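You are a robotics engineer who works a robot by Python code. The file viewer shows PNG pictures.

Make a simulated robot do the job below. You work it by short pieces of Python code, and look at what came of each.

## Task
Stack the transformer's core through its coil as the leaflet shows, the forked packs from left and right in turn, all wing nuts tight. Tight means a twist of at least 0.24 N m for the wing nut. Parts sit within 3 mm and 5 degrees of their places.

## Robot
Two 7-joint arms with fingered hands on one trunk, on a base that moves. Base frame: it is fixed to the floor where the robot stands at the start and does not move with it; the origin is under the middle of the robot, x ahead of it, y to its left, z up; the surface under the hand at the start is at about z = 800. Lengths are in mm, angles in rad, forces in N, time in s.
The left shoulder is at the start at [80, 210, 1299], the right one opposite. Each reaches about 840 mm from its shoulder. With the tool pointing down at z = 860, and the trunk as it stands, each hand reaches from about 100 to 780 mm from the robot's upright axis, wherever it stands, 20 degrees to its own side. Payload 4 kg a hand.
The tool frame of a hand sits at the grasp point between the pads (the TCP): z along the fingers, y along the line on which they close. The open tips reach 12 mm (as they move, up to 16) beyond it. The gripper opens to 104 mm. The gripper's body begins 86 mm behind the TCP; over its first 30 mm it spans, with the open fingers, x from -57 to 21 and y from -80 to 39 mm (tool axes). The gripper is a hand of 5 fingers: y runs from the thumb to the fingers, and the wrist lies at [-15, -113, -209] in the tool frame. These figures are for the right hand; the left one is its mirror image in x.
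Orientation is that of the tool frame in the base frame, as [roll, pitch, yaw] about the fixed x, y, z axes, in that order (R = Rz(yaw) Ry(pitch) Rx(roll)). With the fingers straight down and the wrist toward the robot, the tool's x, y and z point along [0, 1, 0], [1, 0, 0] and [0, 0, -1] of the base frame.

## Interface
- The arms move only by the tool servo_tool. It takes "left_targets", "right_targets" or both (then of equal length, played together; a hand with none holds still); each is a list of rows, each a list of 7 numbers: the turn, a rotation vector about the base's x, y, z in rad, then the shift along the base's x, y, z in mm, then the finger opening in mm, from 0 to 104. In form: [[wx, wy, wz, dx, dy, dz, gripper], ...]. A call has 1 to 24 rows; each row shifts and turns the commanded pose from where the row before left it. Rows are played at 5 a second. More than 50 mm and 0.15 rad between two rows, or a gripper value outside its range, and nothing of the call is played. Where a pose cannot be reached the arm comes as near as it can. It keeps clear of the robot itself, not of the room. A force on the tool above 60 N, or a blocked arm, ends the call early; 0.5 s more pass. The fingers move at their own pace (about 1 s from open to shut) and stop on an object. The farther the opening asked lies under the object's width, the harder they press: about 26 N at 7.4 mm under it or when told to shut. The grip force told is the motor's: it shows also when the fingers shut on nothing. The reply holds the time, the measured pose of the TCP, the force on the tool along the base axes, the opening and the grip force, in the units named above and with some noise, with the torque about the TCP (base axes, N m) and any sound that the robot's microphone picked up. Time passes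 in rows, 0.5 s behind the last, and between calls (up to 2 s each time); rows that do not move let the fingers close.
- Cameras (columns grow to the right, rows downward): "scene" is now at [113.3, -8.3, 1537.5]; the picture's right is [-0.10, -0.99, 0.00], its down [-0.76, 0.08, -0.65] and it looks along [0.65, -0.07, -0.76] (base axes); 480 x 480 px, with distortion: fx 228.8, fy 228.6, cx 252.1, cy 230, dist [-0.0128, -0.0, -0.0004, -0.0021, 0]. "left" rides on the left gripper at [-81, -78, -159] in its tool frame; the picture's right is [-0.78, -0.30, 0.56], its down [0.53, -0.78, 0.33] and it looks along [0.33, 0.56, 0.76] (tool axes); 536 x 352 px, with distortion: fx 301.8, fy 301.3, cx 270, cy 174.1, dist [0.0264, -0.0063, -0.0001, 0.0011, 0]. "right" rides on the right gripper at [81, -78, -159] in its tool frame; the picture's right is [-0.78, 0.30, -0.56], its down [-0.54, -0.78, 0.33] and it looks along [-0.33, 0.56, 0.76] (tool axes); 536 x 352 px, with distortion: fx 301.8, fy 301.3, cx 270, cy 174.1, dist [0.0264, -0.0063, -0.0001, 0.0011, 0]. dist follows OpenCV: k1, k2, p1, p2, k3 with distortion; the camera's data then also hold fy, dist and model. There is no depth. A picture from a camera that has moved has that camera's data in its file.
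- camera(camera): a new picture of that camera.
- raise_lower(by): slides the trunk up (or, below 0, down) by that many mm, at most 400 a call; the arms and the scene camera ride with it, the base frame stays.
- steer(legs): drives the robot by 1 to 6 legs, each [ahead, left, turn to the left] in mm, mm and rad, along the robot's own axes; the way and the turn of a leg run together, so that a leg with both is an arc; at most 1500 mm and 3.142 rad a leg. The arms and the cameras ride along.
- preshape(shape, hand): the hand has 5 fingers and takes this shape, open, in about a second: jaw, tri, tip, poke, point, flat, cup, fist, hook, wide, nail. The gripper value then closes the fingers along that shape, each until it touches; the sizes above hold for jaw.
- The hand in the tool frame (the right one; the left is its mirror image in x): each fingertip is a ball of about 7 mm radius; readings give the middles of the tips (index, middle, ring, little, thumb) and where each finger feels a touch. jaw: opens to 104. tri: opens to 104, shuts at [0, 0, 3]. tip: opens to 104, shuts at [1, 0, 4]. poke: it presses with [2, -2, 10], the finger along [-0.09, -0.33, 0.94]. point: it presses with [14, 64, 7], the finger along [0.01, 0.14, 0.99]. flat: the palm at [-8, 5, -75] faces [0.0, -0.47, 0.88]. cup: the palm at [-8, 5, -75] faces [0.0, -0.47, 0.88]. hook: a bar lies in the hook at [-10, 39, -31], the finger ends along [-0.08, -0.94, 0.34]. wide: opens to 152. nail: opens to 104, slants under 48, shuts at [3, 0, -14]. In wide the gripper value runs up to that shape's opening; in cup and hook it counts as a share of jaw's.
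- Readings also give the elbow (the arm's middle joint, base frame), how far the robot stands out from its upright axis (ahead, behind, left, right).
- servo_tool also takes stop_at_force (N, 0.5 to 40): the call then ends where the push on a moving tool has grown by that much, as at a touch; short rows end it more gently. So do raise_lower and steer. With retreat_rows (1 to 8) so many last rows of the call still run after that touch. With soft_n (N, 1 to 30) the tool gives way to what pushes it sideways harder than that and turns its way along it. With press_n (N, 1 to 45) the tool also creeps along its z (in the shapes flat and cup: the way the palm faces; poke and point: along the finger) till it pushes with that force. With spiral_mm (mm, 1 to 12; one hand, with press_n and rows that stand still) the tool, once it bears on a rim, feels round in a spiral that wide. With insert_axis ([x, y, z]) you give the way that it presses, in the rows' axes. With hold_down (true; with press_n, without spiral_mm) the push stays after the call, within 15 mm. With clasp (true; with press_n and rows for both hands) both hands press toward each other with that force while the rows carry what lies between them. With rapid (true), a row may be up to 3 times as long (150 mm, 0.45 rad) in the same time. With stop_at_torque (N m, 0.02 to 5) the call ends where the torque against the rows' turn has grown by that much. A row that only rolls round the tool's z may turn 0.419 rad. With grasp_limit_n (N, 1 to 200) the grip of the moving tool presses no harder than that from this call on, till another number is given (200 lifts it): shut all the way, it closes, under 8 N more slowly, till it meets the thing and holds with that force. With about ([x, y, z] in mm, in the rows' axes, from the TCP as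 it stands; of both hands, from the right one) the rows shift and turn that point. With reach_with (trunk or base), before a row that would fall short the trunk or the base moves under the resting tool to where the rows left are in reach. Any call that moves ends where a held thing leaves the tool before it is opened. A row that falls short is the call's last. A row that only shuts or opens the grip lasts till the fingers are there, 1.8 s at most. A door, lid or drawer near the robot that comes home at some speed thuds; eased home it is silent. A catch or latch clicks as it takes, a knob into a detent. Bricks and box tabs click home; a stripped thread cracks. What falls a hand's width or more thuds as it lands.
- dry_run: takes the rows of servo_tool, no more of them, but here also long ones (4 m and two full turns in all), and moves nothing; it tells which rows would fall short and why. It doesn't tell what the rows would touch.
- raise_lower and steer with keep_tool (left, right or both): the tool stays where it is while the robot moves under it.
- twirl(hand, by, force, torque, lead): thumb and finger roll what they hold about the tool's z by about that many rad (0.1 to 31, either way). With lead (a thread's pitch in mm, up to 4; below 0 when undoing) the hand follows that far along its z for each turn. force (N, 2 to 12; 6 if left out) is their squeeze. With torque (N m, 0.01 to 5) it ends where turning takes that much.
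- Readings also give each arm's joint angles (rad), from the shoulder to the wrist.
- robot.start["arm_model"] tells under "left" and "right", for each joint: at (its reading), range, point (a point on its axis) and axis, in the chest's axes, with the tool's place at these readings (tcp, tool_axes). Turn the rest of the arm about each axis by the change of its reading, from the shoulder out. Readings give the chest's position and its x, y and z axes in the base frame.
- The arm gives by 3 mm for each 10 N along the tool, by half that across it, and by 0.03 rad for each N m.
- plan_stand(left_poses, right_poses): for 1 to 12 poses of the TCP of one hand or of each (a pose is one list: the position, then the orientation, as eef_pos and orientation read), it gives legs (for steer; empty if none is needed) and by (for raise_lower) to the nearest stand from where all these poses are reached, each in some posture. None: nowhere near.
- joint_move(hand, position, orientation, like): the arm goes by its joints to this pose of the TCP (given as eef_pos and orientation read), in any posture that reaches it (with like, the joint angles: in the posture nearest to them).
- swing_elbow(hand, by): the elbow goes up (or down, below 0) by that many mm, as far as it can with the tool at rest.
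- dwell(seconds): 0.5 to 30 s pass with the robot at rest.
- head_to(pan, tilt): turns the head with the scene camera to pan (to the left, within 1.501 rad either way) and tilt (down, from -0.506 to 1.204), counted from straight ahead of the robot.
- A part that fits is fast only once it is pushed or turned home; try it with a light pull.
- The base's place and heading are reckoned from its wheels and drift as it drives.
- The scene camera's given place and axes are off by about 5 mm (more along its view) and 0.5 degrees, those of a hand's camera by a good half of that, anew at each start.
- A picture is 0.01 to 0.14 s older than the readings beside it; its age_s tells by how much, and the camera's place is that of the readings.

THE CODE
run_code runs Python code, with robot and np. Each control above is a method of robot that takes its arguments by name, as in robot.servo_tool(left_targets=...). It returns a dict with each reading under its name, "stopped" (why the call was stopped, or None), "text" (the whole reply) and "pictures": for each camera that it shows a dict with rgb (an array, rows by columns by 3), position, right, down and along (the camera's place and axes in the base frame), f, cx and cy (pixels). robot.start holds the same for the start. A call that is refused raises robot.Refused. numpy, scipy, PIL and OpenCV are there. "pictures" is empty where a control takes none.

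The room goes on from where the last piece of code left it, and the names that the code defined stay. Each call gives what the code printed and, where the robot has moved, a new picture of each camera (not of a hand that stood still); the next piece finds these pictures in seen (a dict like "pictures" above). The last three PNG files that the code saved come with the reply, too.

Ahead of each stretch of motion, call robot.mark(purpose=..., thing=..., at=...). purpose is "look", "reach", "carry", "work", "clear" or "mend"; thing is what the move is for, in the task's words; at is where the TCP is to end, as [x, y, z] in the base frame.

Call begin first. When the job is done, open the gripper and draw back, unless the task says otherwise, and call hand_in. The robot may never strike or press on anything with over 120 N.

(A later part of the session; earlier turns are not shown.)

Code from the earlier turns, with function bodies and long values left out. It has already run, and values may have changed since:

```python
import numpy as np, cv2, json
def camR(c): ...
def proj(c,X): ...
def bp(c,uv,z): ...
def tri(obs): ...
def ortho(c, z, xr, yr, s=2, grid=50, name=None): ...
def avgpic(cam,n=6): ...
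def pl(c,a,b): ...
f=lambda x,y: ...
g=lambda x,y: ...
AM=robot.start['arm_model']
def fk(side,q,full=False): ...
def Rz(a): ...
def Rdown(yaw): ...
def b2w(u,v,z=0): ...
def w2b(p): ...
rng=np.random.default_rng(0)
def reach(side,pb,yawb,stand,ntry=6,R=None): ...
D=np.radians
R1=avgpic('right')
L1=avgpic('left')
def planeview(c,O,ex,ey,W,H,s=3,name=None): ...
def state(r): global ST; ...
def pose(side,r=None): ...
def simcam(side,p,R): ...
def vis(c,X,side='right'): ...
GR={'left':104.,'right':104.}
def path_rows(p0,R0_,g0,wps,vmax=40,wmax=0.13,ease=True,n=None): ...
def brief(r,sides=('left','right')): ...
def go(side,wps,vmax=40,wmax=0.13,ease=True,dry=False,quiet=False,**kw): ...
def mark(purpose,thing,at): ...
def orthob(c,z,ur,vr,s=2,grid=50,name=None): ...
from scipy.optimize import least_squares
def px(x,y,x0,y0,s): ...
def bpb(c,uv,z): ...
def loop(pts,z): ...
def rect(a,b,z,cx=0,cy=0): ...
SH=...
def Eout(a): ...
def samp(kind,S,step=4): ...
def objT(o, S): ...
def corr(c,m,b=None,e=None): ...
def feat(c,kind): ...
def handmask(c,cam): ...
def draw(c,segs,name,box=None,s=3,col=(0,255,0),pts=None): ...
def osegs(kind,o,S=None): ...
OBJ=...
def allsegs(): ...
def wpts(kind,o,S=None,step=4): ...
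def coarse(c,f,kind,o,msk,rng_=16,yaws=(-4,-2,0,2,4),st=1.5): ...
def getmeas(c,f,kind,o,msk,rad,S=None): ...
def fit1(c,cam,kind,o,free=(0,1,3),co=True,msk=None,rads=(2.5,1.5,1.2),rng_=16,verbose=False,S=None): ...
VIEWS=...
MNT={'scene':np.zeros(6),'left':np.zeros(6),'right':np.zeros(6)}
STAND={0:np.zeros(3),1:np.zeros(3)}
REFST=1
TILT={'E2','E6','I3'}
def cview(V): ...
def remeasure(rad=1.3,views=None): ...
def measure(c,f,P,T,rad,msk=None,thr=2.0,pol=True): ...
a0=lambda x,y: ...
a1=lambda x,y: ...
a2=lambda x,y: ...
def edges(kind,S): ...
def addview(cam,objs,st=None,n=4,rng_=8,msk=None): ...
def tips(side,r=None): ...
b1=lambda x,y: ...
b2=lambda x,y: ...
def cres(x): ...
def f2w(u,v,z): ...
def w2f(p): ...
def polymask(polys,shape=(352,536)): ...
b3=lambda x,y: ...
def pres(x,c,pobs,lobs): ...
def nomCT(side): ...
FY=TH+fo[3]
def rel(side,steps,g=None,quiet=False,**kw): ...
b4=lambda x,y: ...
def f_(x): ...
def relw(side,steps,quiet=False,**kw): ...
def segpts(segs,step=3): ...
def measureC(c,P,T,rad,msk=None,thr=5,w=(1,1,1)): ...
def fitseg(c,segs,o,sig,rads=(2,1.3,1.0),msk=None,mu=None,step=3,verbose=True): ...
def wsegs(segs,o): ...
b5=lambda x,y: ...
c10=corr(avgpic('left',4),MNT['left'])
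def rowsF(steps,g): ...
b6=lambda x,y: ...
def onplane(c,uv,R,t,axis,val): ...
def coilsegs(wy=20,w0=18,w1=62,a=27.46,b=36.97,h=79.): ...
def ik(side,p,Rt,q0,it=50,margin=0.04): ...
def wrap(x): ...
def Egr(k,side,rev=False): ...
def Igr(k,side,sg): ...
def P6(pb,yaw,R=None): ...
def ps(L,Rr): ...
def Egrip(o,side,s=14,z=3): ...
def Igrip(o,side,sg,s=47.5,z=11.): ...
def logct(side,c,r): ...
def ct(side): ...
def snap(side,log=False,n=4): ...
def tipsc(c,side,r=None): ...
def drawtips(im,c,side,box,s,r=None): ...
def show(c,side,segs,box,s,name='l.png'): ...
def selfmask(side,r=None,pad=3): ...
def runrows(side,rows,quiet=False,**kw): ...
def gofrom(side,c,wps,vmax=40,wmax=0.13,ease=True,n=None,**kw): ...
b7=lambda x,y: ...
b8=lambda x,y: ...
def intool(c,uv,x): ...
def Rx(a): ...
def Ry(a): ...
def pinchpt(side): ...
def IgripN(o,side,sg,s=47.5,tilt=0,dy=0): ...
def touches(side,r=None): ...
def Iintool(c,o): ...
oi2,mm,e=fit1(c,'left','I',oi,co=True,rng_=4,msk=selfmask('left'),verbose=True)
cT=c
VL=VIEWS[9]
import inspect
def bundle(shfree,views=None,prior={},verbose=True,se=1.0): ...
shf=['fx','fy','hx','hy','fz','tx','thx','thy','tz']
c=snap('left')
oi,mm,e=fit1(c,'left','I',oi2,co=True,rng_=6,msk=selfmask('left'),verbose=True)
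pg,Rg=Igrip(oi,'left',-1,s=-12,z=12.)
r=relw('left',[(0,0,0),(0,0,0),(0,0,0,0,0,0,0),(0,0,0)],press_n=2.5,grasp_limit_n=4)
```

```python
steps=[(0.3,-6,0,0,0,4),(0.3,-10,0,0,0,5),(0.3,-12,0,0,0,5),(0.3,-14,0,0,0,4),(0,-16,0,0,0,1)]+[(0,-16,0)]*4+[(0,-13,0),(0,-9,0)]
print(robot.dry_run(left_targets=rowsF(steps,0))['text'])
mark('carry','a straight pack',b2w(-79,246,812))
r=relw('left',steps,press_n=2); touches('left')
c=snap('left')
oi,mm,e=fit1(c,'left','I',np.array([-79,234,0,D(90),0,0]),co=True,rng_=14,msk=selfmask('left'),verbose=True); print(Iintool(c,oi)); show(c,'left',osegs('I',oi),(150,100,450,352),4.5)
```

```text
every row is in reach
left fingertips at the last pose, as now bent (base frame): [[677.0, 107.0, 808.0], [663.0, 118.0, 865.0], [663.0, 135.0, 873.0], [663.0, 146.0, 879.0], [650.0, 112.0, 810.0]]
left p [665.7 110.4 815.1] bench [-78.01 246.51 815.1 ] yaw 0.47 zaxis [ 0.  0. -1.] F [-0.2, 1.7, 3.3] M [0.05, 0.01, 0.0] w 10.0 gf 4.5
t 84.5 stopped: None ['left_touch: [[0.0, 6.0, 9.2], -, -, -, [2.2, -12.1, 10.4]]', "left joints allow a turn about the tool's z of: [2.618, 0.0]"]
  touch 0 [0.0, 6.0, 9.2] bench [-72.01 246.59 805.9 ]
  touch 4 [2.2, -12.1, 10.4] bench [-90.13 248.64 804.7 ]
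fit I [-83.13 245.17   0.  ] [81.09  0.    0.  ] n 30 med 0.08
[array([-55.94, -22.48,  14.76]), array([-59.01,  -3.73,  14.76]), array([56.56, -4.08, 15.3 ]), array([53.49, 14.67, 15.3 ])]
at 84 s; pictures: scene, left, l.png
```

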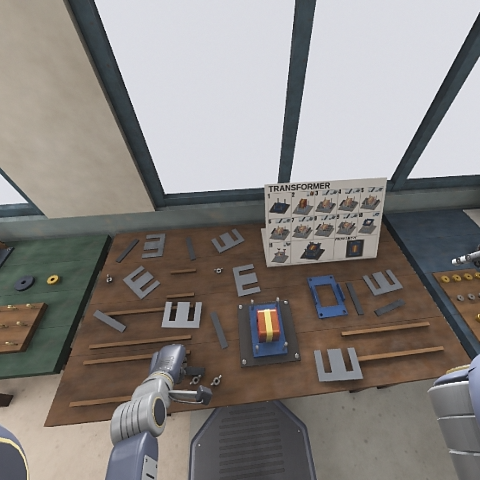

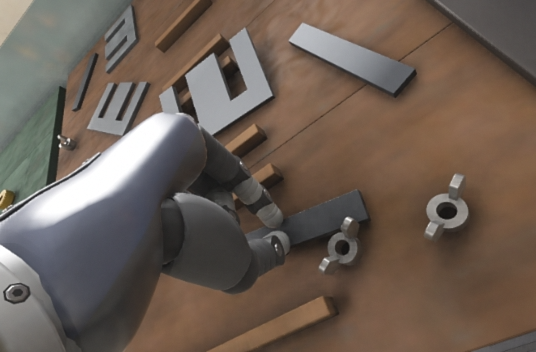

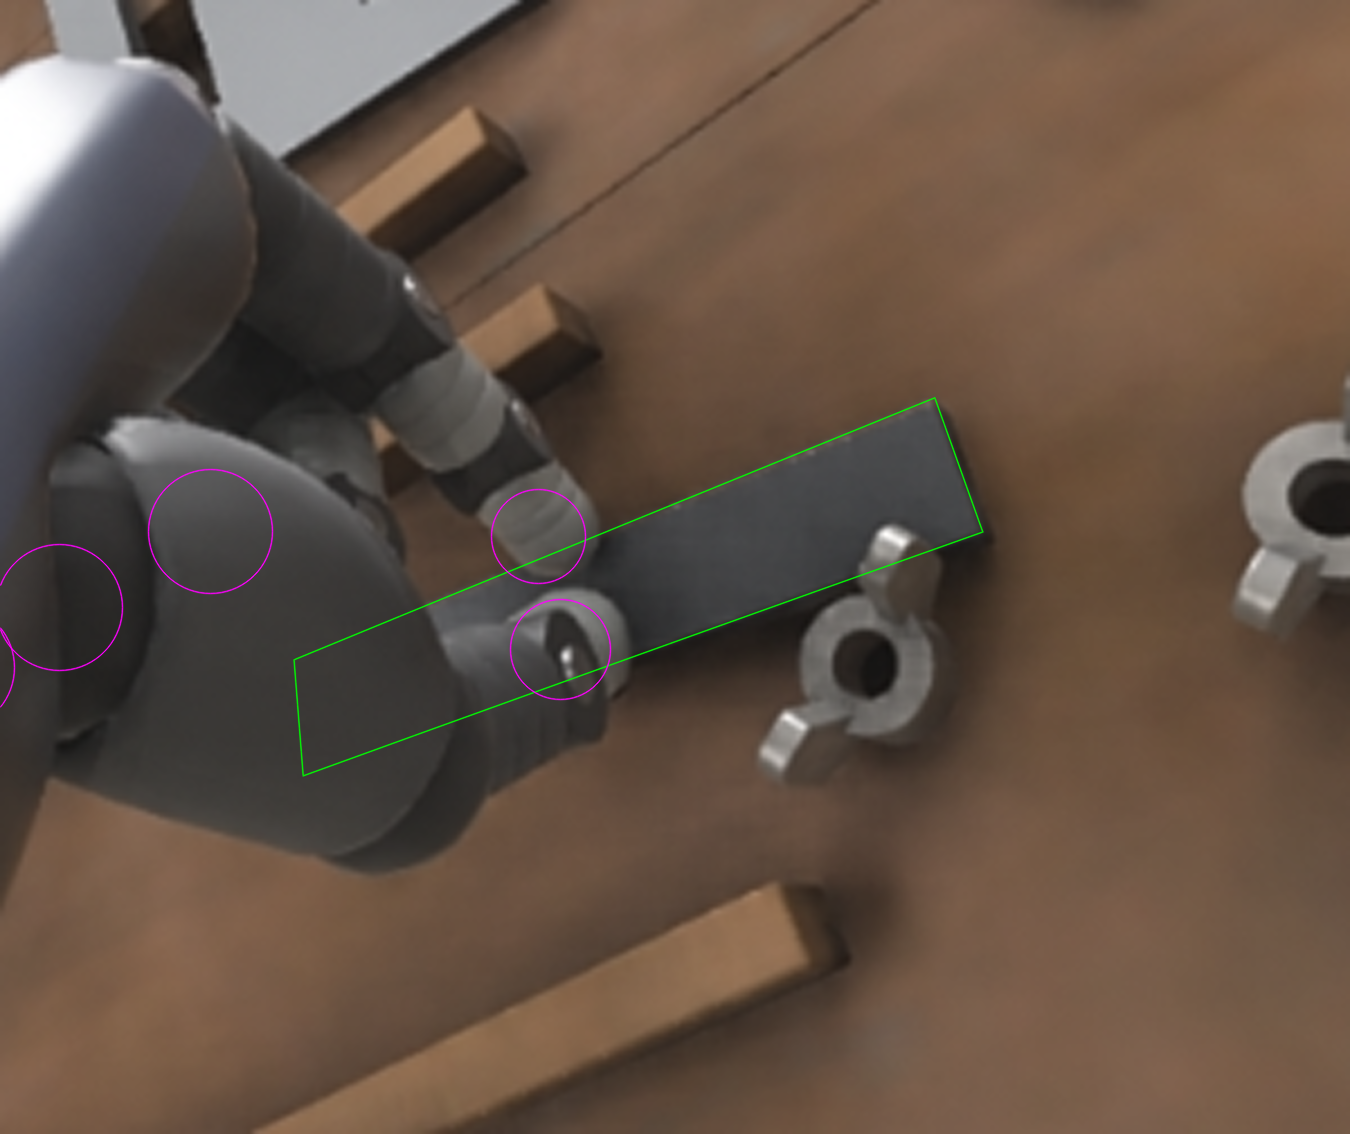

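```python
r=relw('left',[(4,-2,0),(3.5,-7,0),(0,-8,0),(0,-5,0)],press_n=2); touches('left')
c=snap('left')
oi,mm,e=fit1(c,'left','I',np.array([-76,224,0,D(81),0,0]),co=True,rng_=10,msk=selfmask('left'),verbose=True); print(Iintool(c,oi))
orthob(c,812,(-160,-20),(110,270),7,grid=10,name='l.png');
```

```text
left p [671.   98.1 815. ] bench [-70.94 235.14 815.  ] yaw 0.47 zaxis [-0.  0. -1.] F [-0.7, -0.1, 1.0] M [0.01, 0.01, -0.01] w 9.6 gf 4.0
t 85.7 stopped: stopped in row 4 (left hand): the arm was blocked (arm near the robot's body); the commanded pose is now the measured one ['left_touch: [[2.2, 6.3, 10.4], -, -, -, [2.3, -11.9, 9.5]]', "left joints allow a turn about the tool's z of: [2.269, 0.0]", 'stops so far: 1', "stopped in row 4 (left hand): the arm was blocked (arm near the robot's body); the commanded pose is now the measured one"]
  touch 0 [2.2, 6.3, 10.4] bench [-64.66 237.39 804.6 ]
  touch 4 [2.3, -11.9, 9.5] bench [-82.86 237.34 805.51]
fit I [-74.41 233.12   0.  ] [81.33  0.    0.  ] n 30 med 0.07
[array([-57.26, -22.15,  15.82]), array([-60.24,  -3.39,  15.81]), array([55.33, -4.29, 15.92]), array([52.35, 14.47, 15.91])]
at 86 s; pictures: scene, left, l.png
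```

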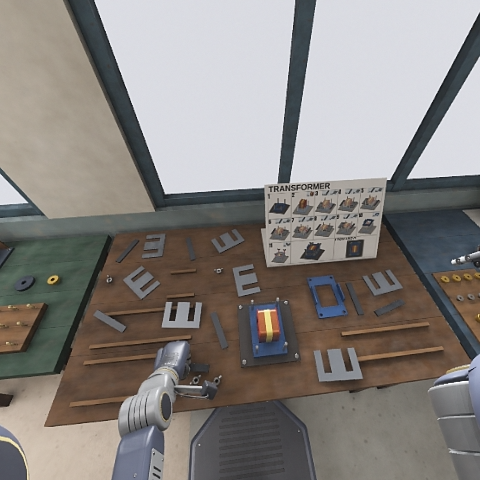

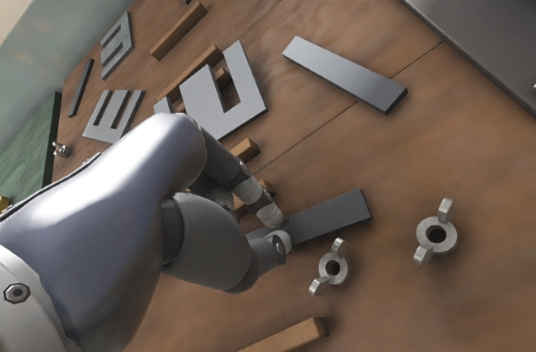

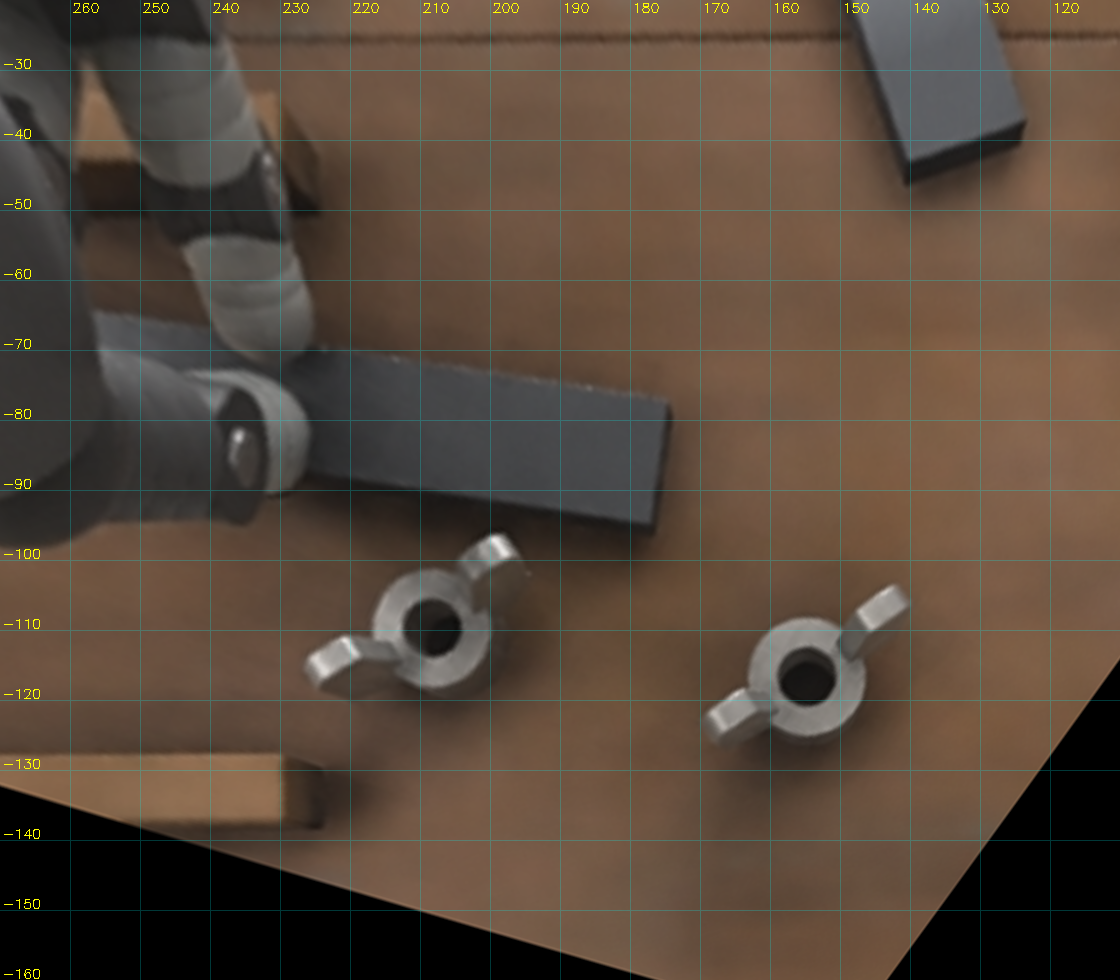

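```python
print(ST['left_joint angles'],w2b(ST['left_elbow']),ST['chest position'],w2b(ST['chest position']))
print(robot.dry_run(left_targets=rowsF([(0,-8,0),(0,-5,0)],0))['text'])
def chestT(r=None):
    r=r or ST; return np.array(r['chest axes']).T,np.array(r['chest position'],float)
def swivel(side,p,R,n=14):
    Rc,tc=chestT(); pc=Rc.T@(p-tc); Rt=Rc.T@R; rg=np.array(AM[side]['range']); out=[]
    for k in range(60):
        q0=rng.uniform(rg[:,0],rg[:,1])*0.7+0.3*np.array(ST[side+'_joint angles'])
        q,e=ik(side,pc,Rt,q0,margin=0.01)
        if e<2e-3: out.append((w2b(Rc@fk(side,q,True)[2][3]+tc),q))
    out.sort(key=lambda x:x[0][2]); 
    last=None
    for e_,q in out:
        if last is None or np.linalg.norm(e_-last)>25: print(e_,q); last=e_
p,R=pose('left'); swivel('left',p,R)
print('insertion'); swivel('left',f2w(0,48,822),Rdown(FY))
```

```text
[0.419, -0.792, -0.291, 1.997, -0.066, -0.599, -0.239] [-470.33  205.12 1104.6 ] [384.9, -14.9, 1303.0] [-336.94   80.65 1303.  ]
every row is in reach
left fingertips at the last pose, as now bent (base frame): [[676.0, 85.0, 814.0], [668.0, 95.0, 872.0], [668.0, 112.0, 879.0], [668.0, 124.0, 885.0], [658.0, 88.0, 815.0]]
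[-441.07  394.62 1082.14] [-0.53 -0.69  0.01  2.   -0.43 -0.78  0.75]
[-454.09  368.61 1082.45] [-0.38 -0.69 -0.05  2.   -0.4  -0.74  0.63]
[-411.16  437.17 1083.92] [-0.79 -0.7   0.1   2.    2.67  0.86 -2.18]
[-471.06  315.66 1085.75] [-0.11 -0.71 -0.14  2.   -0.33 -0.68  0.38]
[-390.16  459.45 1086.63] [-0.94 -0.71  0.15  2.   -0.48 -0.9   1.07]
[-476.42  276.81 1090.21] [ 0.08 -0.73 -0.2   2.   -0.25 -0.64  0.18]
[-356.05  486.58 1092.01] [-1.15 -0.74  0.22  2.   -0.48 -0.97  1.23]
[-333.06  500.32 1096.26] [-1.27 -0.76  0.25  2.    2.67  1.01 -1.82]
[-472.5   211.27 1101.28] [ 0.38 -0.79 -0.28  2.   -0.1  -0.61 -0.18]
[-308.8   511.82 1101.4 ] [-1.39 -0.78  0.28  2.   -0.47 -1.05  1.41]
[-470.78  202.83 1103.05] [ 0.42 -0.79 -0.29  2.   -0.07 -0.6  -0.23]
[-297.66  516.08 1103.87] [-1.45 -0.79  0.29  2.   -0.46 -1.06  1.45]
[-469.07  195.38 1104.73] [ 0.45 -0.8  -0.3   2.   -0.05 -0.6  -0.27]
[-447.56  139.26 1119.24] [ 0.71 -0.86 -0.34  2.    0.11 -0.61 -0.62]
[-432.24  113.93 1127.4 ] [ 0.83 -0.9  -0.36  2.    0.18 -0.62 -0.79]
[-200.96  530.52 1128.68] [-1.86 -0.9   0.36  2.    2.75  1.2  -1.36]
[-401.     77.14 1141.68] [ 1.01 -0.95 -0.37  2.   -2.85  0.66  2.09]
[-366.32   49.27 1155.77] [ 1.18 -1.01 -0.37  2.    0.37 -0.71 -1.28]
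[-323.68   26.99 1171.08] [ 1.36 -1.07 -0.35  2.   -2.72  0.77  1.64]
[-276.32   13.47 1186.38] [ 1.53 -1.12 -0.33  2.   -2.68  0.84  1.44]
insertion
[-279.35  316.15 1001.36] [-0.85 -0.03 -0.14  1.64 -0.56 -1.26  1.07]
[-255.45  330.9  1002.52] [ 0.94  0.09 -2.02  1.64 -0.5  -1.31  1.15]
[-232.79  341.92 1005.56] [ 0.71  0.16 -1.86  1.64  2.7   1.34 -1.92]
[-328.87  275.7  1007.78] [ 0.51 -0.21 -1.3   1.64 -0.69 -1.14  0.9 ]
[-345.58  257.82 1013.63] [ 0.59 -0.28 -1.31  1.64 -0.73 -1.09  0.83]
[-177.94  360.8  1020.3 ] [ 0.5   0.35 -1.84  1.64 -0.3  -1.41  1.4 ]
[-373.74  217.59 1031.28] [ 0.72 -0.44 -1.28  1.64  2.33  0.98 -2.45]
[-385.34  195.15 1043.71] [ 0.77 -0.53 -1.25  1.64 -0.85 -0.91  0.62]
[-400.35  145.38 1076.96] [ 0.89 -0.71 -1.16  1.64 -0.93 -0.76  0.45]
[-401.95  113.01 1102.94] [ 0.97 -0.82 -1.1   1.64 -0.96 -0.66  0.34]
[-397.31   84.5  1129.24] [ 1.05 -0.93 -1.03  1.64 -0.97 -0.56  0.21]
[-391.11   67.32 1146.97] [ 1.1  -1.   -0.99  1.64 -0.97 -0.49  0.12]
[-378.87   46.29 1171.17] [ 1.17 -1.09 -0.92  1.64 -0.94 -0.4  -0.02]
[-354.02   21.3  1205.8 ] [-1.86  1.21  2.32  1.64 -0.8  -0.28 -0.32]
[-315.93    1.14 1243.58] [-1.72  1.33  2.45  1.64 -0.31 -0.18 -1.  ]
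at 86 s; pictures: scene
```

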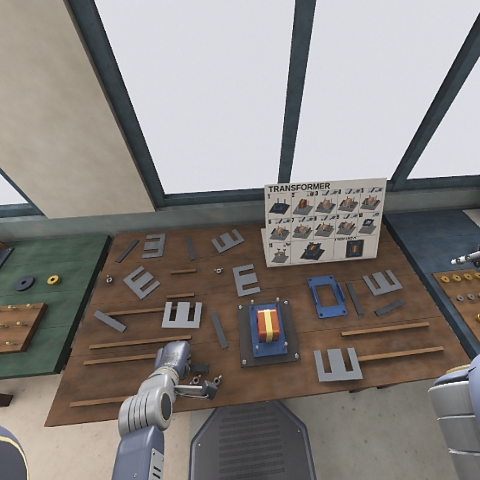

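```python
r=state(robot.swing_elbow(hand='left',by=-30)); brief(r,('left',)); print(r['left_joint angles'],w2b(r['left_elbow']))
r=relw('left',[(0.5,-5,0,0,0,2),(0,-4,0,0,0,2)],press_n=2); touches('left'); print(w2b(r['left_elbow']))
c=snap('left')
oi,mm,e=fit1(c,'left','I',oi+[0,-8,0,0,0,0],co=True,rng_=8,msk=selfmask('left'),verbose=True); print(Iintool(c,oi))
orthob(c,812,(-160,-20),(110,270),6,grid=10,name='l.png');
```

```text
left p [671.4  98.4 815.1] bench [-70.58 235.5  815.1 ] yaw 0.47 zaxis [ 0. -0. -1.] F [-0.7, 0.1, 1.5] M [0.02, -0.03, 0.0] w 9.6 gf 4.0
t 86.8 stopped: None ['left_touch: [[2.8, 6.0, 9.5], -, -, -, [2.7, -13.0, 10.1]]', 'stops so far: 1']
[-0.003, -0.724, -0.175, 1.998, -0.284, -0.651, 0.265] [-476.34  299.07 1085.5 ]
left p [671.5  98.8 817.2] bench [-70.55 235.91 817.2 ] yaw 0.47 zaxis [-0.  0. -1.] F [0.2, -0.4, -0.2] M [0.0, 0.0, 0.01] w 7.7 gf 4.0
t 87.6 stopped: stopped in row 2 (left hand): the held thing left the tool; the commanded pose is now the measured one ["left joints allow a turn about the tool's z of: [2.443, -0.349]", 'stops so far: 1', 'stopped in row 2 (left hand): the held thing left the tool; the commanded pose is now the measured one']
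[-475.29  296.1  1085.9 ]
fit I [-74.81 233.36   0.  ] [81.48  0.    0.  ] n 31 med 0.2
[array([-57.45, -22.27,  18.8 ]), array([-60.4 ,  -3.51,  18.77]), array([55.16, -4.57, 18.94]), array([52.21, 14.2 , 18.92])]
at 88 s; pictures: scene, right, left, l.png
```

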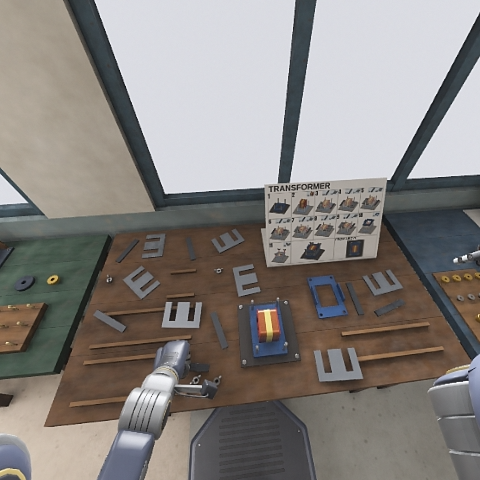

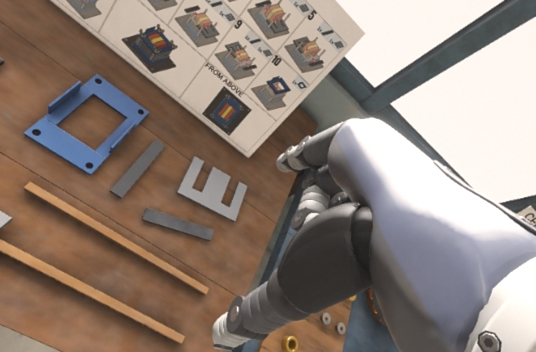

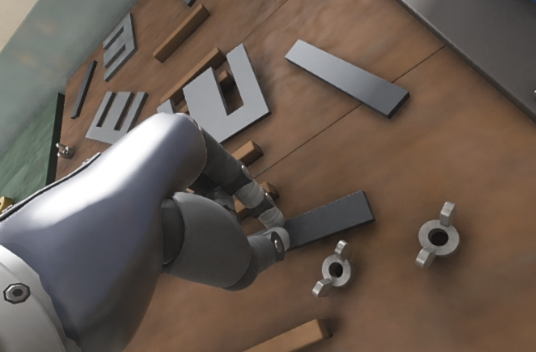

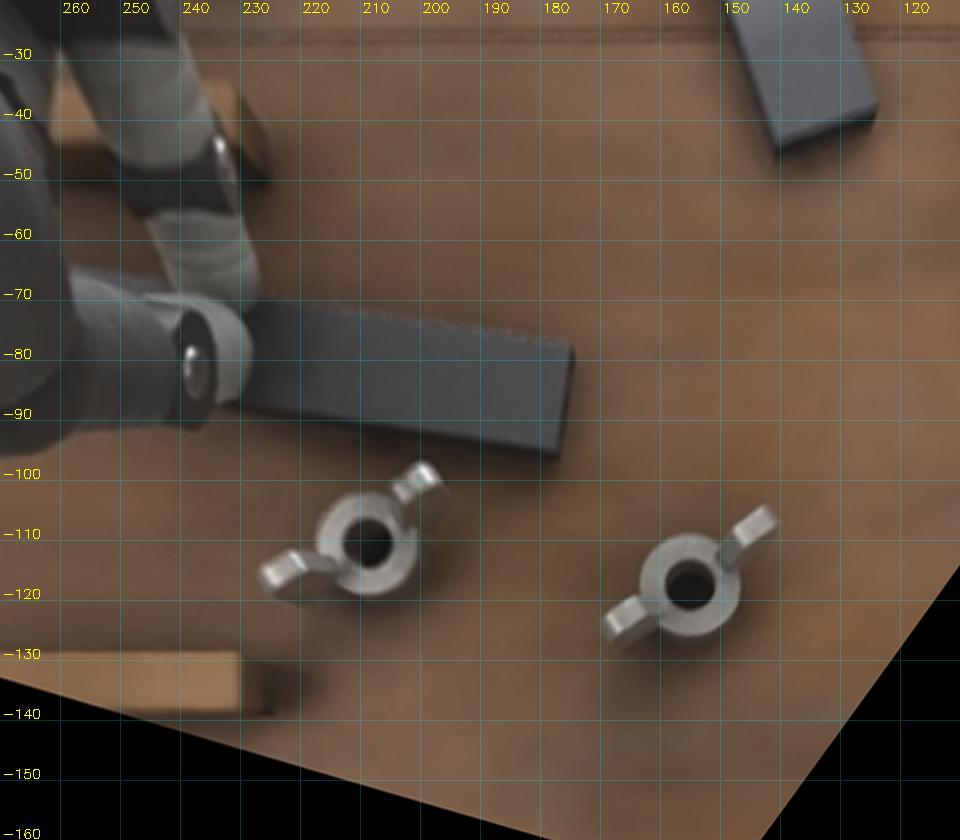

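```python
r=relw('left',[(-1.5,0,0),(0,0,0),(0,0,0),(0.8,-3,0,0,0,1),(0.8,-4,0,0,0,1),(0,-3,0,0,0,1)],press_n=4); touches('left')
c=snap('left')
oi,mm,e=fit1(c,'left','I',oi+[0,-5,0,0,0,0],co=True,rng_=8,msk=selfmask('left'),verbose=True); print(Iintool(c,oi))
orthob(c,812,(-160,-20),(110,270),6,grid=10,name='l.png');
```

```text
left p [670.1  89.5 817.5] bench [-70.54 226.5  817.5 ] yaw 3.28 zaxis [ 0.  0. -1.] F [-0.5, 1.2, 3.1] M [0.02, 0.04, 0.01] w 0.2 gf 4.3
t 89.5 stopped: None ["left joints allow a turn about the tool's z of: [2.443, -0.175]", 'stops so far: 1']
fit I [-73.86 231.56   0.  ] [81.41  0.    0.  ] n 28 med 0.1
[array([-46.65, -25.04,  17.32]), array([-50.59,  -6.45,  17.3 ]), array([64.87, -1.4 , 17.72]), array([60.93, 17.19, 17.7 ])]
at 90 s; pictures: scene, left, l.png
```

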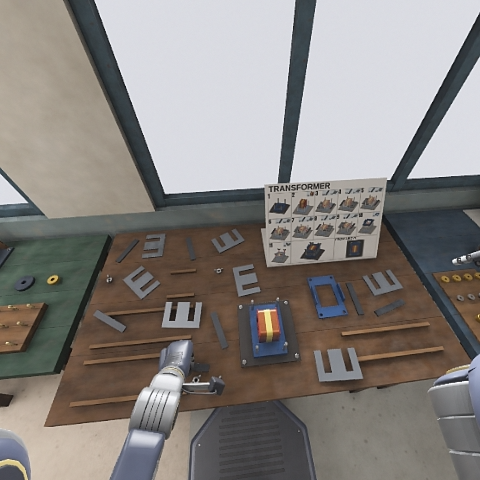

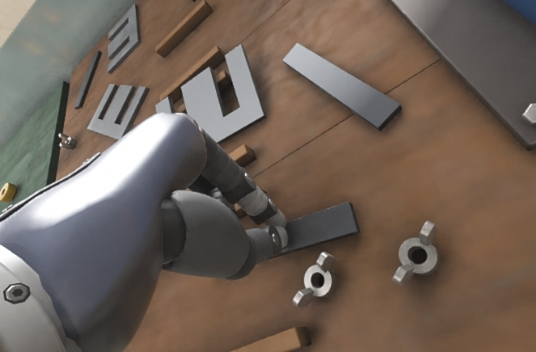

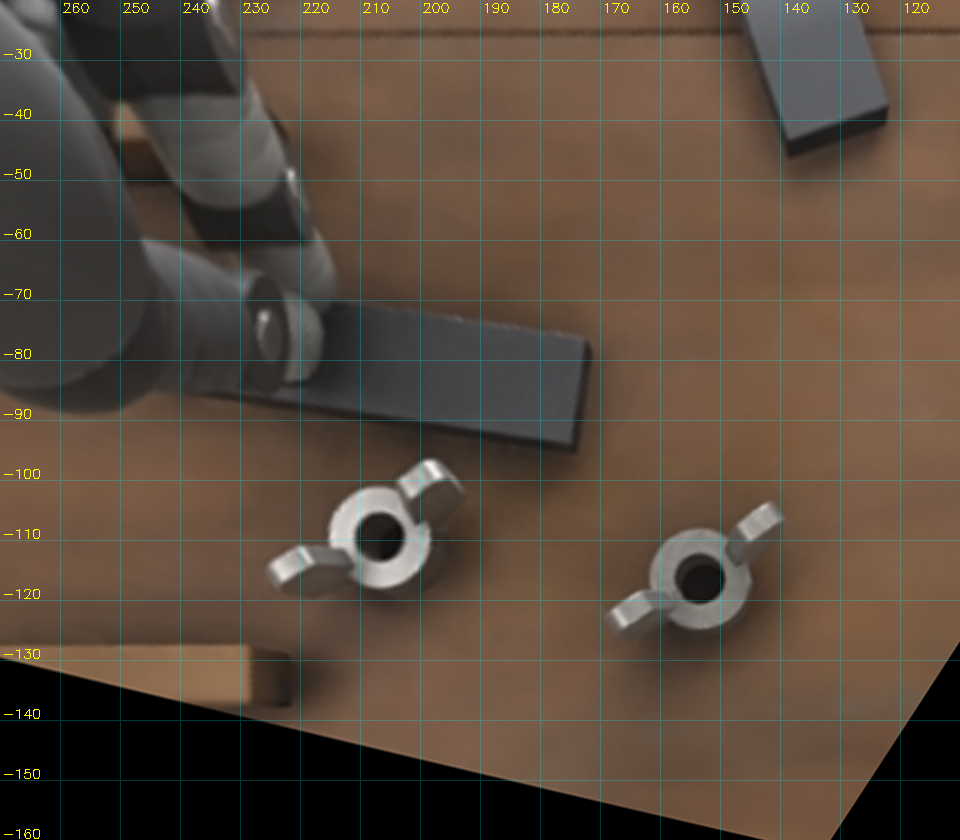

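```python
R_,t_=objT(oi,SH)
rear=R_@np.array([57,3,0])+t_; ax=R_[:,0]
Rg=R_@Rz(np.pi)@Rdown(np.pi/2)
p1=rear+ax*13+[0,0,13.2]
print(w2b(p1))
mark('work','a straight pack',p1-ax*18)
r=gofrom('left',c,[(c['hp']+[0,0,6]+ax*6,c['hR'],0),(p1+[0,0,10]-ax*3,Rg,0),(p1+[0,0,4],Rg,0)],vmax=22)
d=Rz(-FY)@ax
r=relw('left',[(0,0,-3.5),tuple(-d*6),tuple(-d*6),tuple(-d*5.5)],stop_at_force=5); touches('left')
c=snap('left')
oi,mm,e=fit1(c,'left','I',oi+[-1.5,-9,0,0,0,0],co=True,rng_=10,msk=selfmask('left'),verbose=True); print(Iintool(c,oi))
orthob(c,812,(-160,-20),(110,330),5,grid=10,name='l.png');
```

```text
[-66.37 301.23 813.2 ]
left p [684.8 166.  817.6] bench [-67.44 304.34 817.6 ] yaw -8.41 zaxis [ 0.   -0.01 -1.  ] F [-0.4, -0.6, 0.1] M [-0.02, 0.01, -0.01] w 0.2 gf 4.2
t 91.4 stopped: None ["left joints allow a turn about the tool's z of: [2.618, -0.524]", 'stops so far: 1']
left p [679.9 148.3 815.6] bench [-69.64 286.11 815.6 ] yaw -8.3 zaxis [ 0. -0. -1.] F [0.2, 0.3, 1.7] M [-0.01, -0.02, -0.01] w 0.2 gf 3.9
t 93.2 stopped: None ["left joints allow a turn about the tool's z of: [2.443, -0.524]", 'stops so far: 1']
fit I [-75.12 223.75   0.  ] [81.47  0.    0.  ] n 60 med 0.06
[array([-119.58,   -6.98,   15.21]), array([-119.66,   12.02,   15.21]), array([-5.58, -6.53, 15.  ]), array([-5.66, 12.47, 15.01])]
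at 93 s; pictures: scene, left, l.png
```

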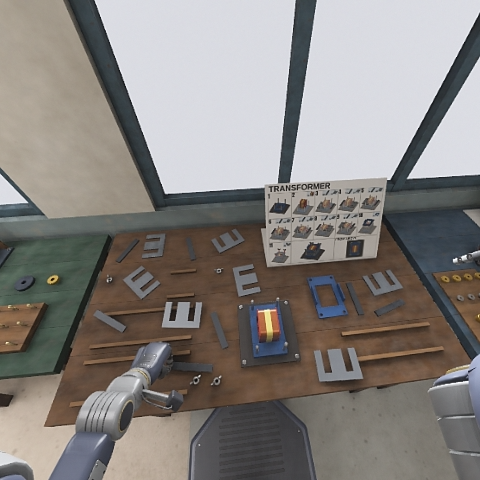

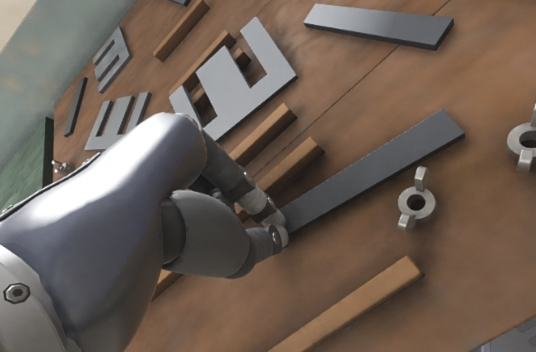

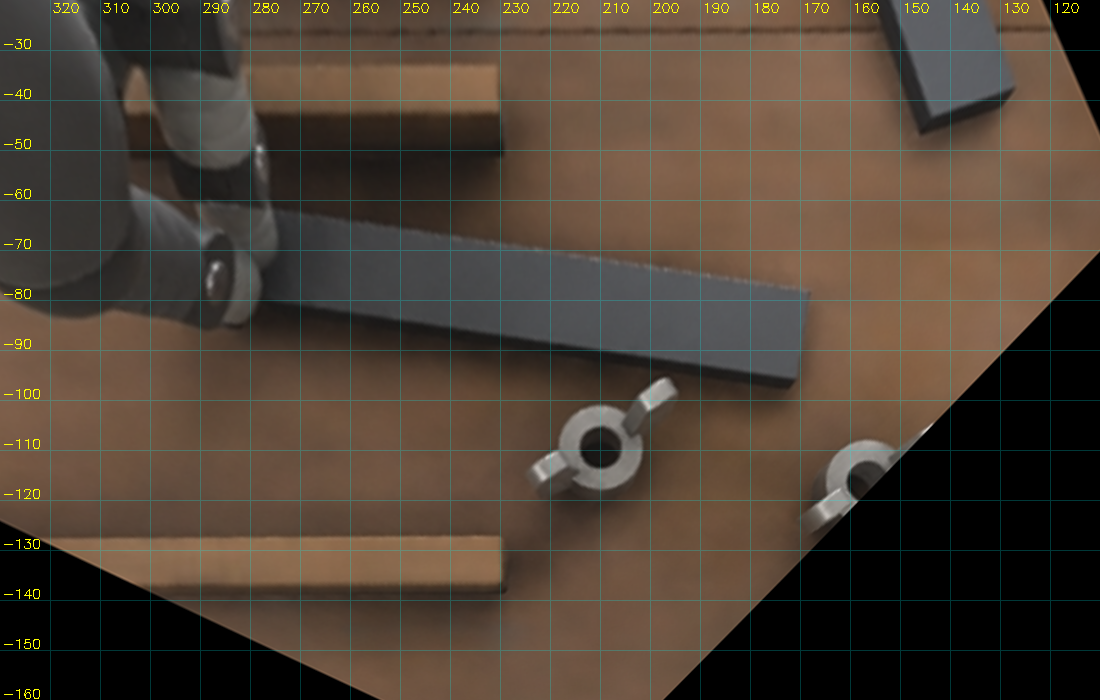

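```python
OBJ['I2']=('I',oi)
def pinchpt(side): return np.array([-2.5 if side=='left' else 2.5,0,-7.5])
pg,Rg=IgripN(oi,'left',-1,s=47.5); print(w2b(pg))
mark('reach','a straight pack',pg)
r=gofrom('left',c,[(c['hp']+[0,0,12]+ax*3,c['hR'],0),(c['hp']+[0,0,36]-ax*30,Rg,60),(pg+[0,0,62],Rg,100)],vmax=35,grasp_limit_n=200)
r=state(robot.preshape(shape='nail',hand='left')); GR['left']=104.
r=go('left',[(pg+[0,0,42],Rg,30)],vmax=6); print(r['left_fingertips'],w2b(r['left_elbow']))
def nailmask(side,r=None):
    m=selfmask(side,r); T=np.array((r or ST)[side+'_fingertips']); t,M=ct(side); cc=dict(L1 if side=='left' else R1); cc['position']=t; cc['right'],cc['down'],cc['along']=M; cc=corr(cc,MNT[side])
    if (r or ST)[side+'_shape']=='nail':
        A=T[4]+[0,3,1]; B_=T[4]+[0,-21,-8]; C_=T[4]+[0,-20,-42]
        for P0,P1,ra,rb in ((A,B_,9,12),(B_,C_,12,15)):
            for s in np.linspace(0,1,12):
                X=P0+(P1-P0)*s; q=proj(cc,X); cv2.circle(m,(int(q[0]),int(q[1])),int((ra+(rb-ra)*s)*cc['f']/((X-cc['position'])@cc['along'])+3),1,-1)
    return m
c=snap('left',True)
oi,mm,e=fit1(c,'left','I',oi,co=True,rng_=4,msk=nailmask('left'),verbose=True); print(Iintool(c,oi)); show(c,'left',osegs('I',oi),(150,140,420,352),5)
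```

```text
[-81.8  179.25 792.5 ]
left p [651.1  45.1 855. ] bench [-82.69 179.76 855.  ] yaw -8.81 zaxis [-0. -0. -1.] F [-0.1, -0.9, -0.5] M [-0.01, -0.02, 0.01] w 95.6 gf 0.1
t 95.3 stopped: None ["left joints allow a turn about the tool's z of: [2.094, -0.349]", 'stops so far: 1']
left p [651.3  43.3 832.9] bench [-82.22 178.01 832.9 ] yaw -8.81 zaxis [-0. -0. -1.] F [0.0, -0.1, -0.5] M [0.04, 0.02, -0.01] w 34.7 gf 0.1
t 97.6 stopped: None ["left joints allow a turn about the tool's z of: [2.269, -0.349]", 'stops so far: 1']
[[-1.6, 23.1, -13.9], [8.6, -3.5, -47.4], [24.9, -6.4, -55.0], [37.1, -8.0, -62.1], [-0.7, -24.7, -15.1]] [-475.46  301.94 1088.9 ]
fit I [-75.28 221.75   0.  ] [81.23  0.    0.  ] n 17 med 0.1
[array([-11.23,  -8.78,  35.43]), array([-11.23,  10.22,  35.43]), array([102.77,  -8.8 ,  35.13]), array([102.77,  10.2 ,  35.13])]
at 98 s; pictures: scene, left, l.png
```

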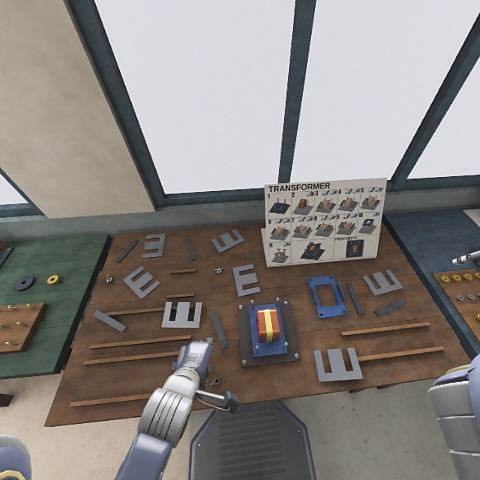

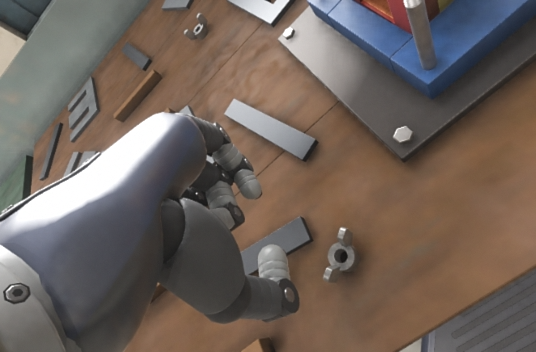

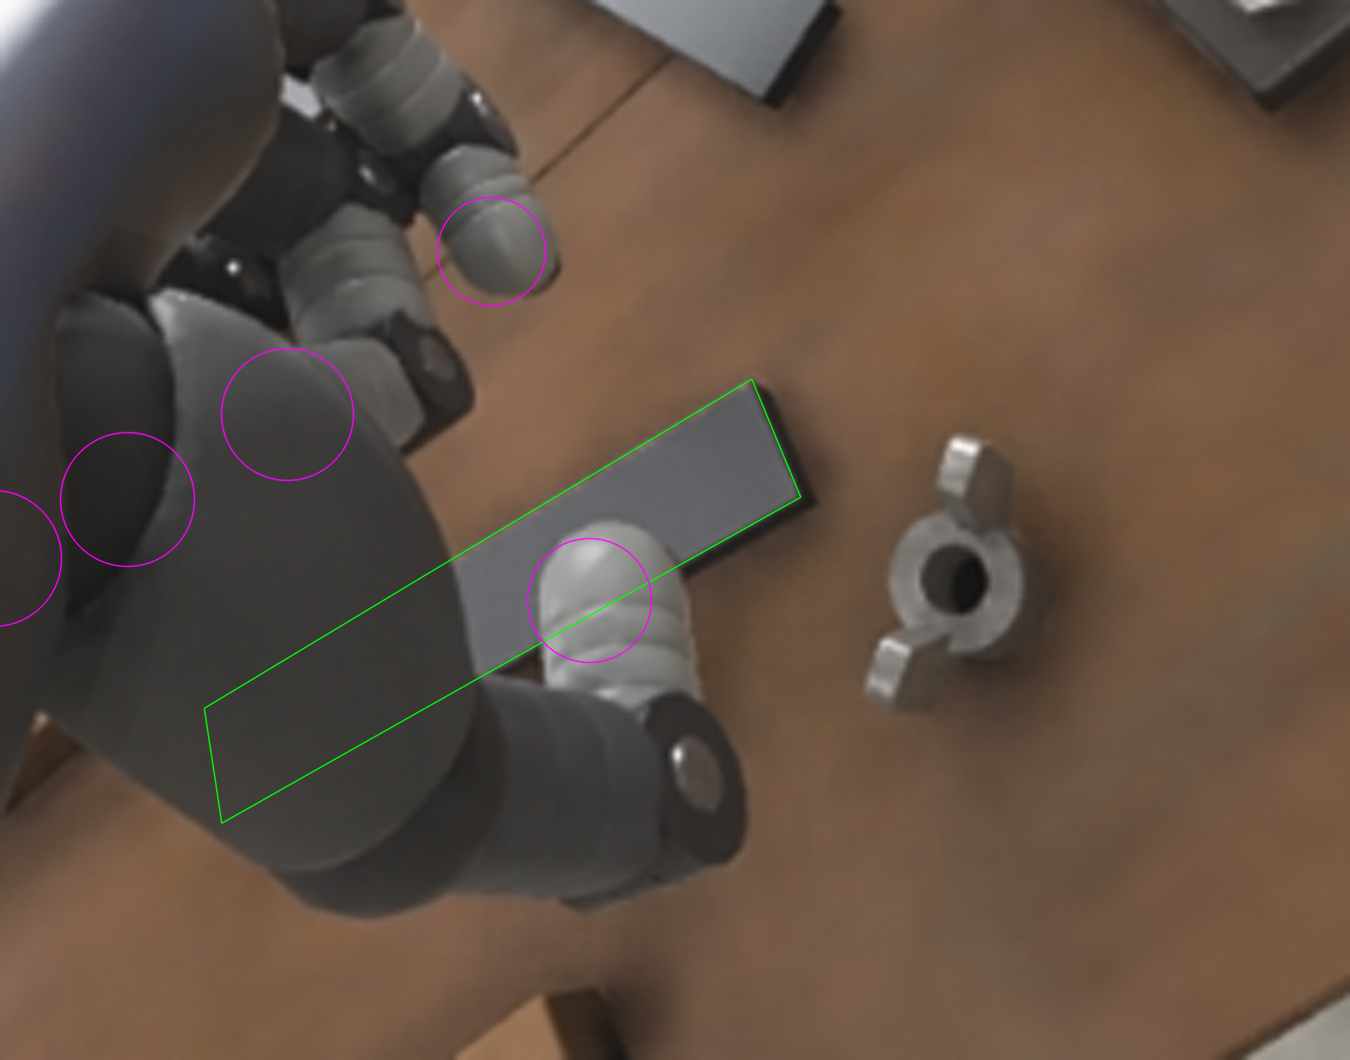

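```python
def pinchpt(side): return np.array([-3.7 if side=='left' else 3.,0,-7.5])
pg,Rg=IgripN(oi,'left',-1,s=48.3); print(w2b(pg),w2b(c['hp']))
d=Rz(-FY)@(pg-c['hp'])
r=relw('left',[(d[0],d[1],-12),(0,0,-10),(0,0,-8),(0,0,-5),(0,0,d[2]+35+2.5)],stop_at_force=2.5)
r=relw('left',[(0,0,0)]*4,press_n=3); touches('left'); print(r['left_fingertips'])
c=snap('left')
oi2,mm,e=fit1(c,'left','I',oi,co=True,rng_=4,msk=nailmask('left'),verbose=True); print(Iintool(c,oi2)); show(c,'left',osegs('I',oi2),(150,140,420,352),5)
```

```text
[-82.08 177.67 792.5 ] [-82.96 176.72 835.4 ]
left p [653.2  45.1 794.2] bench [-80.62 180.08 794.2 ] yaw -8.81 zaxis [-0. -0. -1.] F [0.0, 0.7, 0.3] M [0.02, -0.01, 0.01] w 29.1 gf 0.1
t 99.5 stopped: None ['left_touch: [[-6.0, 18.0, -6.8], -, -, -, -]', "left joints allow a turn about the tool's z of: [2.269, -0.349]", 'stops so far: 1']
left p [651.7  44.7 793.7] bench [-82.04 179.46 793.7 ] yaw -8.81 zaxis [-0. -0. -1.] F [-0.3, 0.4, 2.4] M [-0.01, 0.0, 0.02] w 30.5 gf 0.2
t 100.7 stopped: None ['left_mean force: [0.24, -0.33, 2.35]', 'left_touch: [[-5.8, 18.0, -6.5], -, -, -, [-1.3, -23.0, -7.2]]', 'right_mean force: [-0.01, -0.08, 0.05]', "left joints allow a turn about the tool's z of: [2.269, -0.175]", 'stops so far: 1']
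  touch 0 [-5.8, 18.0, -6.5] bench [-65.14 170.99 800.23]
  touch 4 [-1.3, -23.0, -7.2] bench [-104.97  181.72  800.89]
[[-1.6, 21.2, -14.0], [8.6, -3.5, -47.4], [24.9, -6.4, -55.0], [37.1, -8.0, -62.1], [-1.6, -23.1, -14.9]]
fit I [-76.01 222.3    0.  ] [81.5  0.   0. ] n 11 med 0.08
[array([-13.77, -10.93,  -8.09]), array([-13.63,   8.07,  -8.09]), array([100.23, -11.72,  -8.33]), array([100.36,   7.27,  -8.32])]
at 101 s; pictures: scene, left, l.png
```

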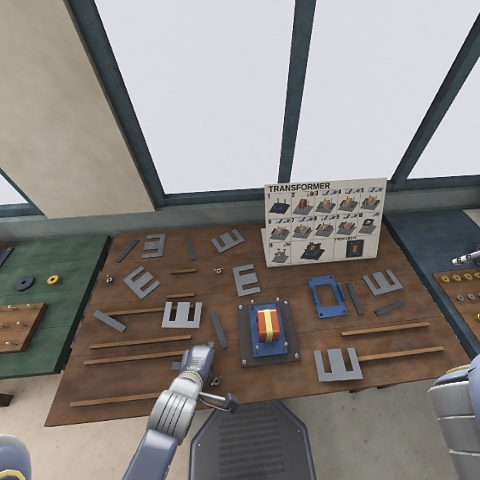

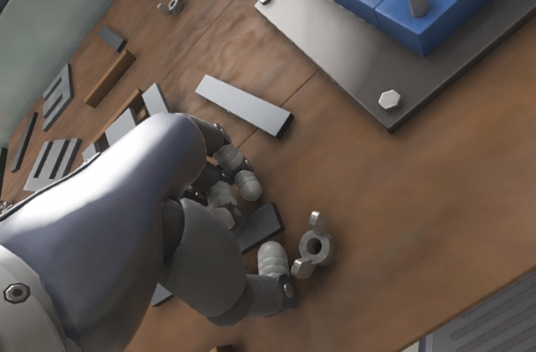

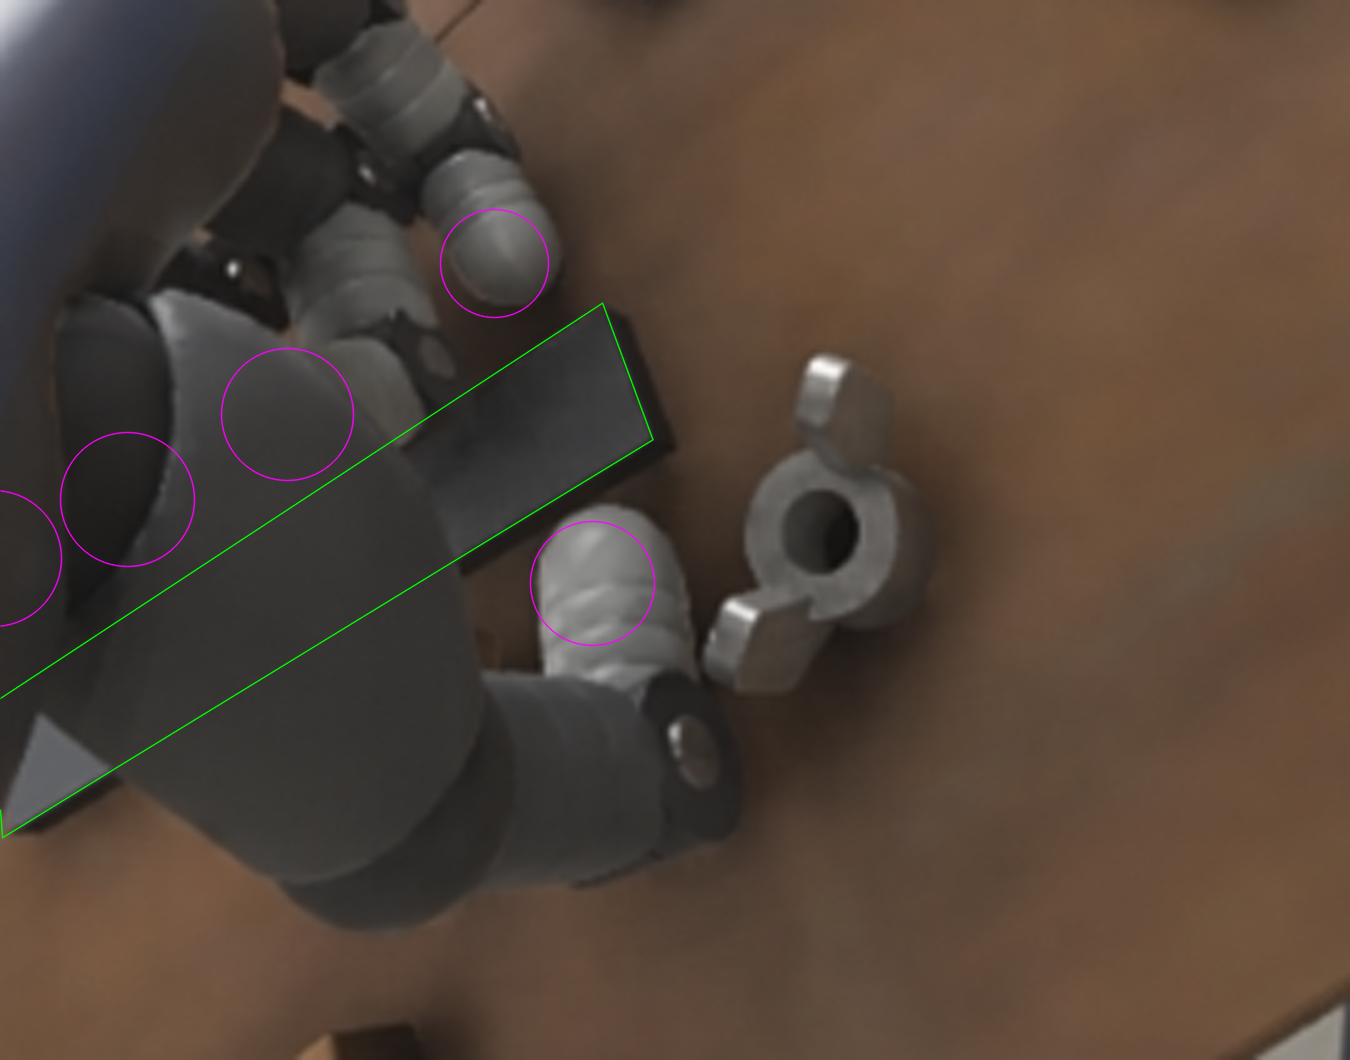

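```python
r=relw('left',[(0,0,0,0,0,0,0),(0,0,0),(0,0,0)],press_n=3,grasp_limit_n=8); print(r['left_fingertips']); touches('left')
c=snap('left'); show(c,'left',[],(130,140,360,352),5,'s.png')
mark('carry','a straight pack',f2w(-46,-41,820))
r=relw('left',[(0,0,5),(0,0,8)]); print(r['left_fingertips']); touches('left')
c=snap('left'); show(c,'left',[],(130,140,360,352),5)
```

```text
left p [652.1  44.9 793.6] bench [-81.67 179.71 793.6 ] yaw -8.81 zaxis [-0. -0. -1.] F [0.5, 0.4, 1.6] M [0.01, -0.01, 0.01] w 16.1 gf 7.6
t 101.8 stopped: None ['left_mean force: [0.48, -0.01, 3.01]', 'left_touch: [[-5.0, 10.0, -11.4], -, -, -, [-2.3, -10.7, -12.8]]', 'right_mean force: [0.28, -0.19, 0.16]', "left joints allow a turn about the tool's z of: [2.269, -0.175]", 'stops so far: 1']
[[-3.0, 14.0, -14.1], [8.2, -4.4, -47.3], [24.9, -6.4, -55.0], [37.1, -8.0, -62.1], [-1.8, -17.9, -15.5]]
  touch 0 [-5.0, 10.0, -11.4] bench [-72.56 173.27 805.02]
  touch 4 [-2.3, -10.7, -12.8] bench [-92.6  179.12 806.4 ]
left p [651.9  43.2 804.2] bench [-81.62 178.   804.2 ] yaw -8.81 zaxis [-0. -0. -1.] F [-0.7, -0.4, -0.3] M [-0.01, 0.02, -0.02] w 13.4 gf 7.7
t 102.7 stopped: None ['left_touch: [[-0.2, 8.7, -9.2], -, -, -, [-1.4, -9.8, -10.6]]', "left joints allow a turn about the tool's z of: [2.269, -0.349]", 'stops so far: 1']
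[[-2.4, 14.0, -13.3], [7.7, -4.0, -56.7], [24.7, -7.7, -62.5], [35.9, -7.0, -67.7], [-2.8, -15.9, -15.0]]
  touch 0 [-0.2, 8.7, -9.2] bench [-73.05 176.5  813.41]
  touch 4 [-1.4, -9.8, -10.6] bench [-91.52 178.15 814.8 ]
at 103 s; pictures: scene, left, s.png, l.png
```

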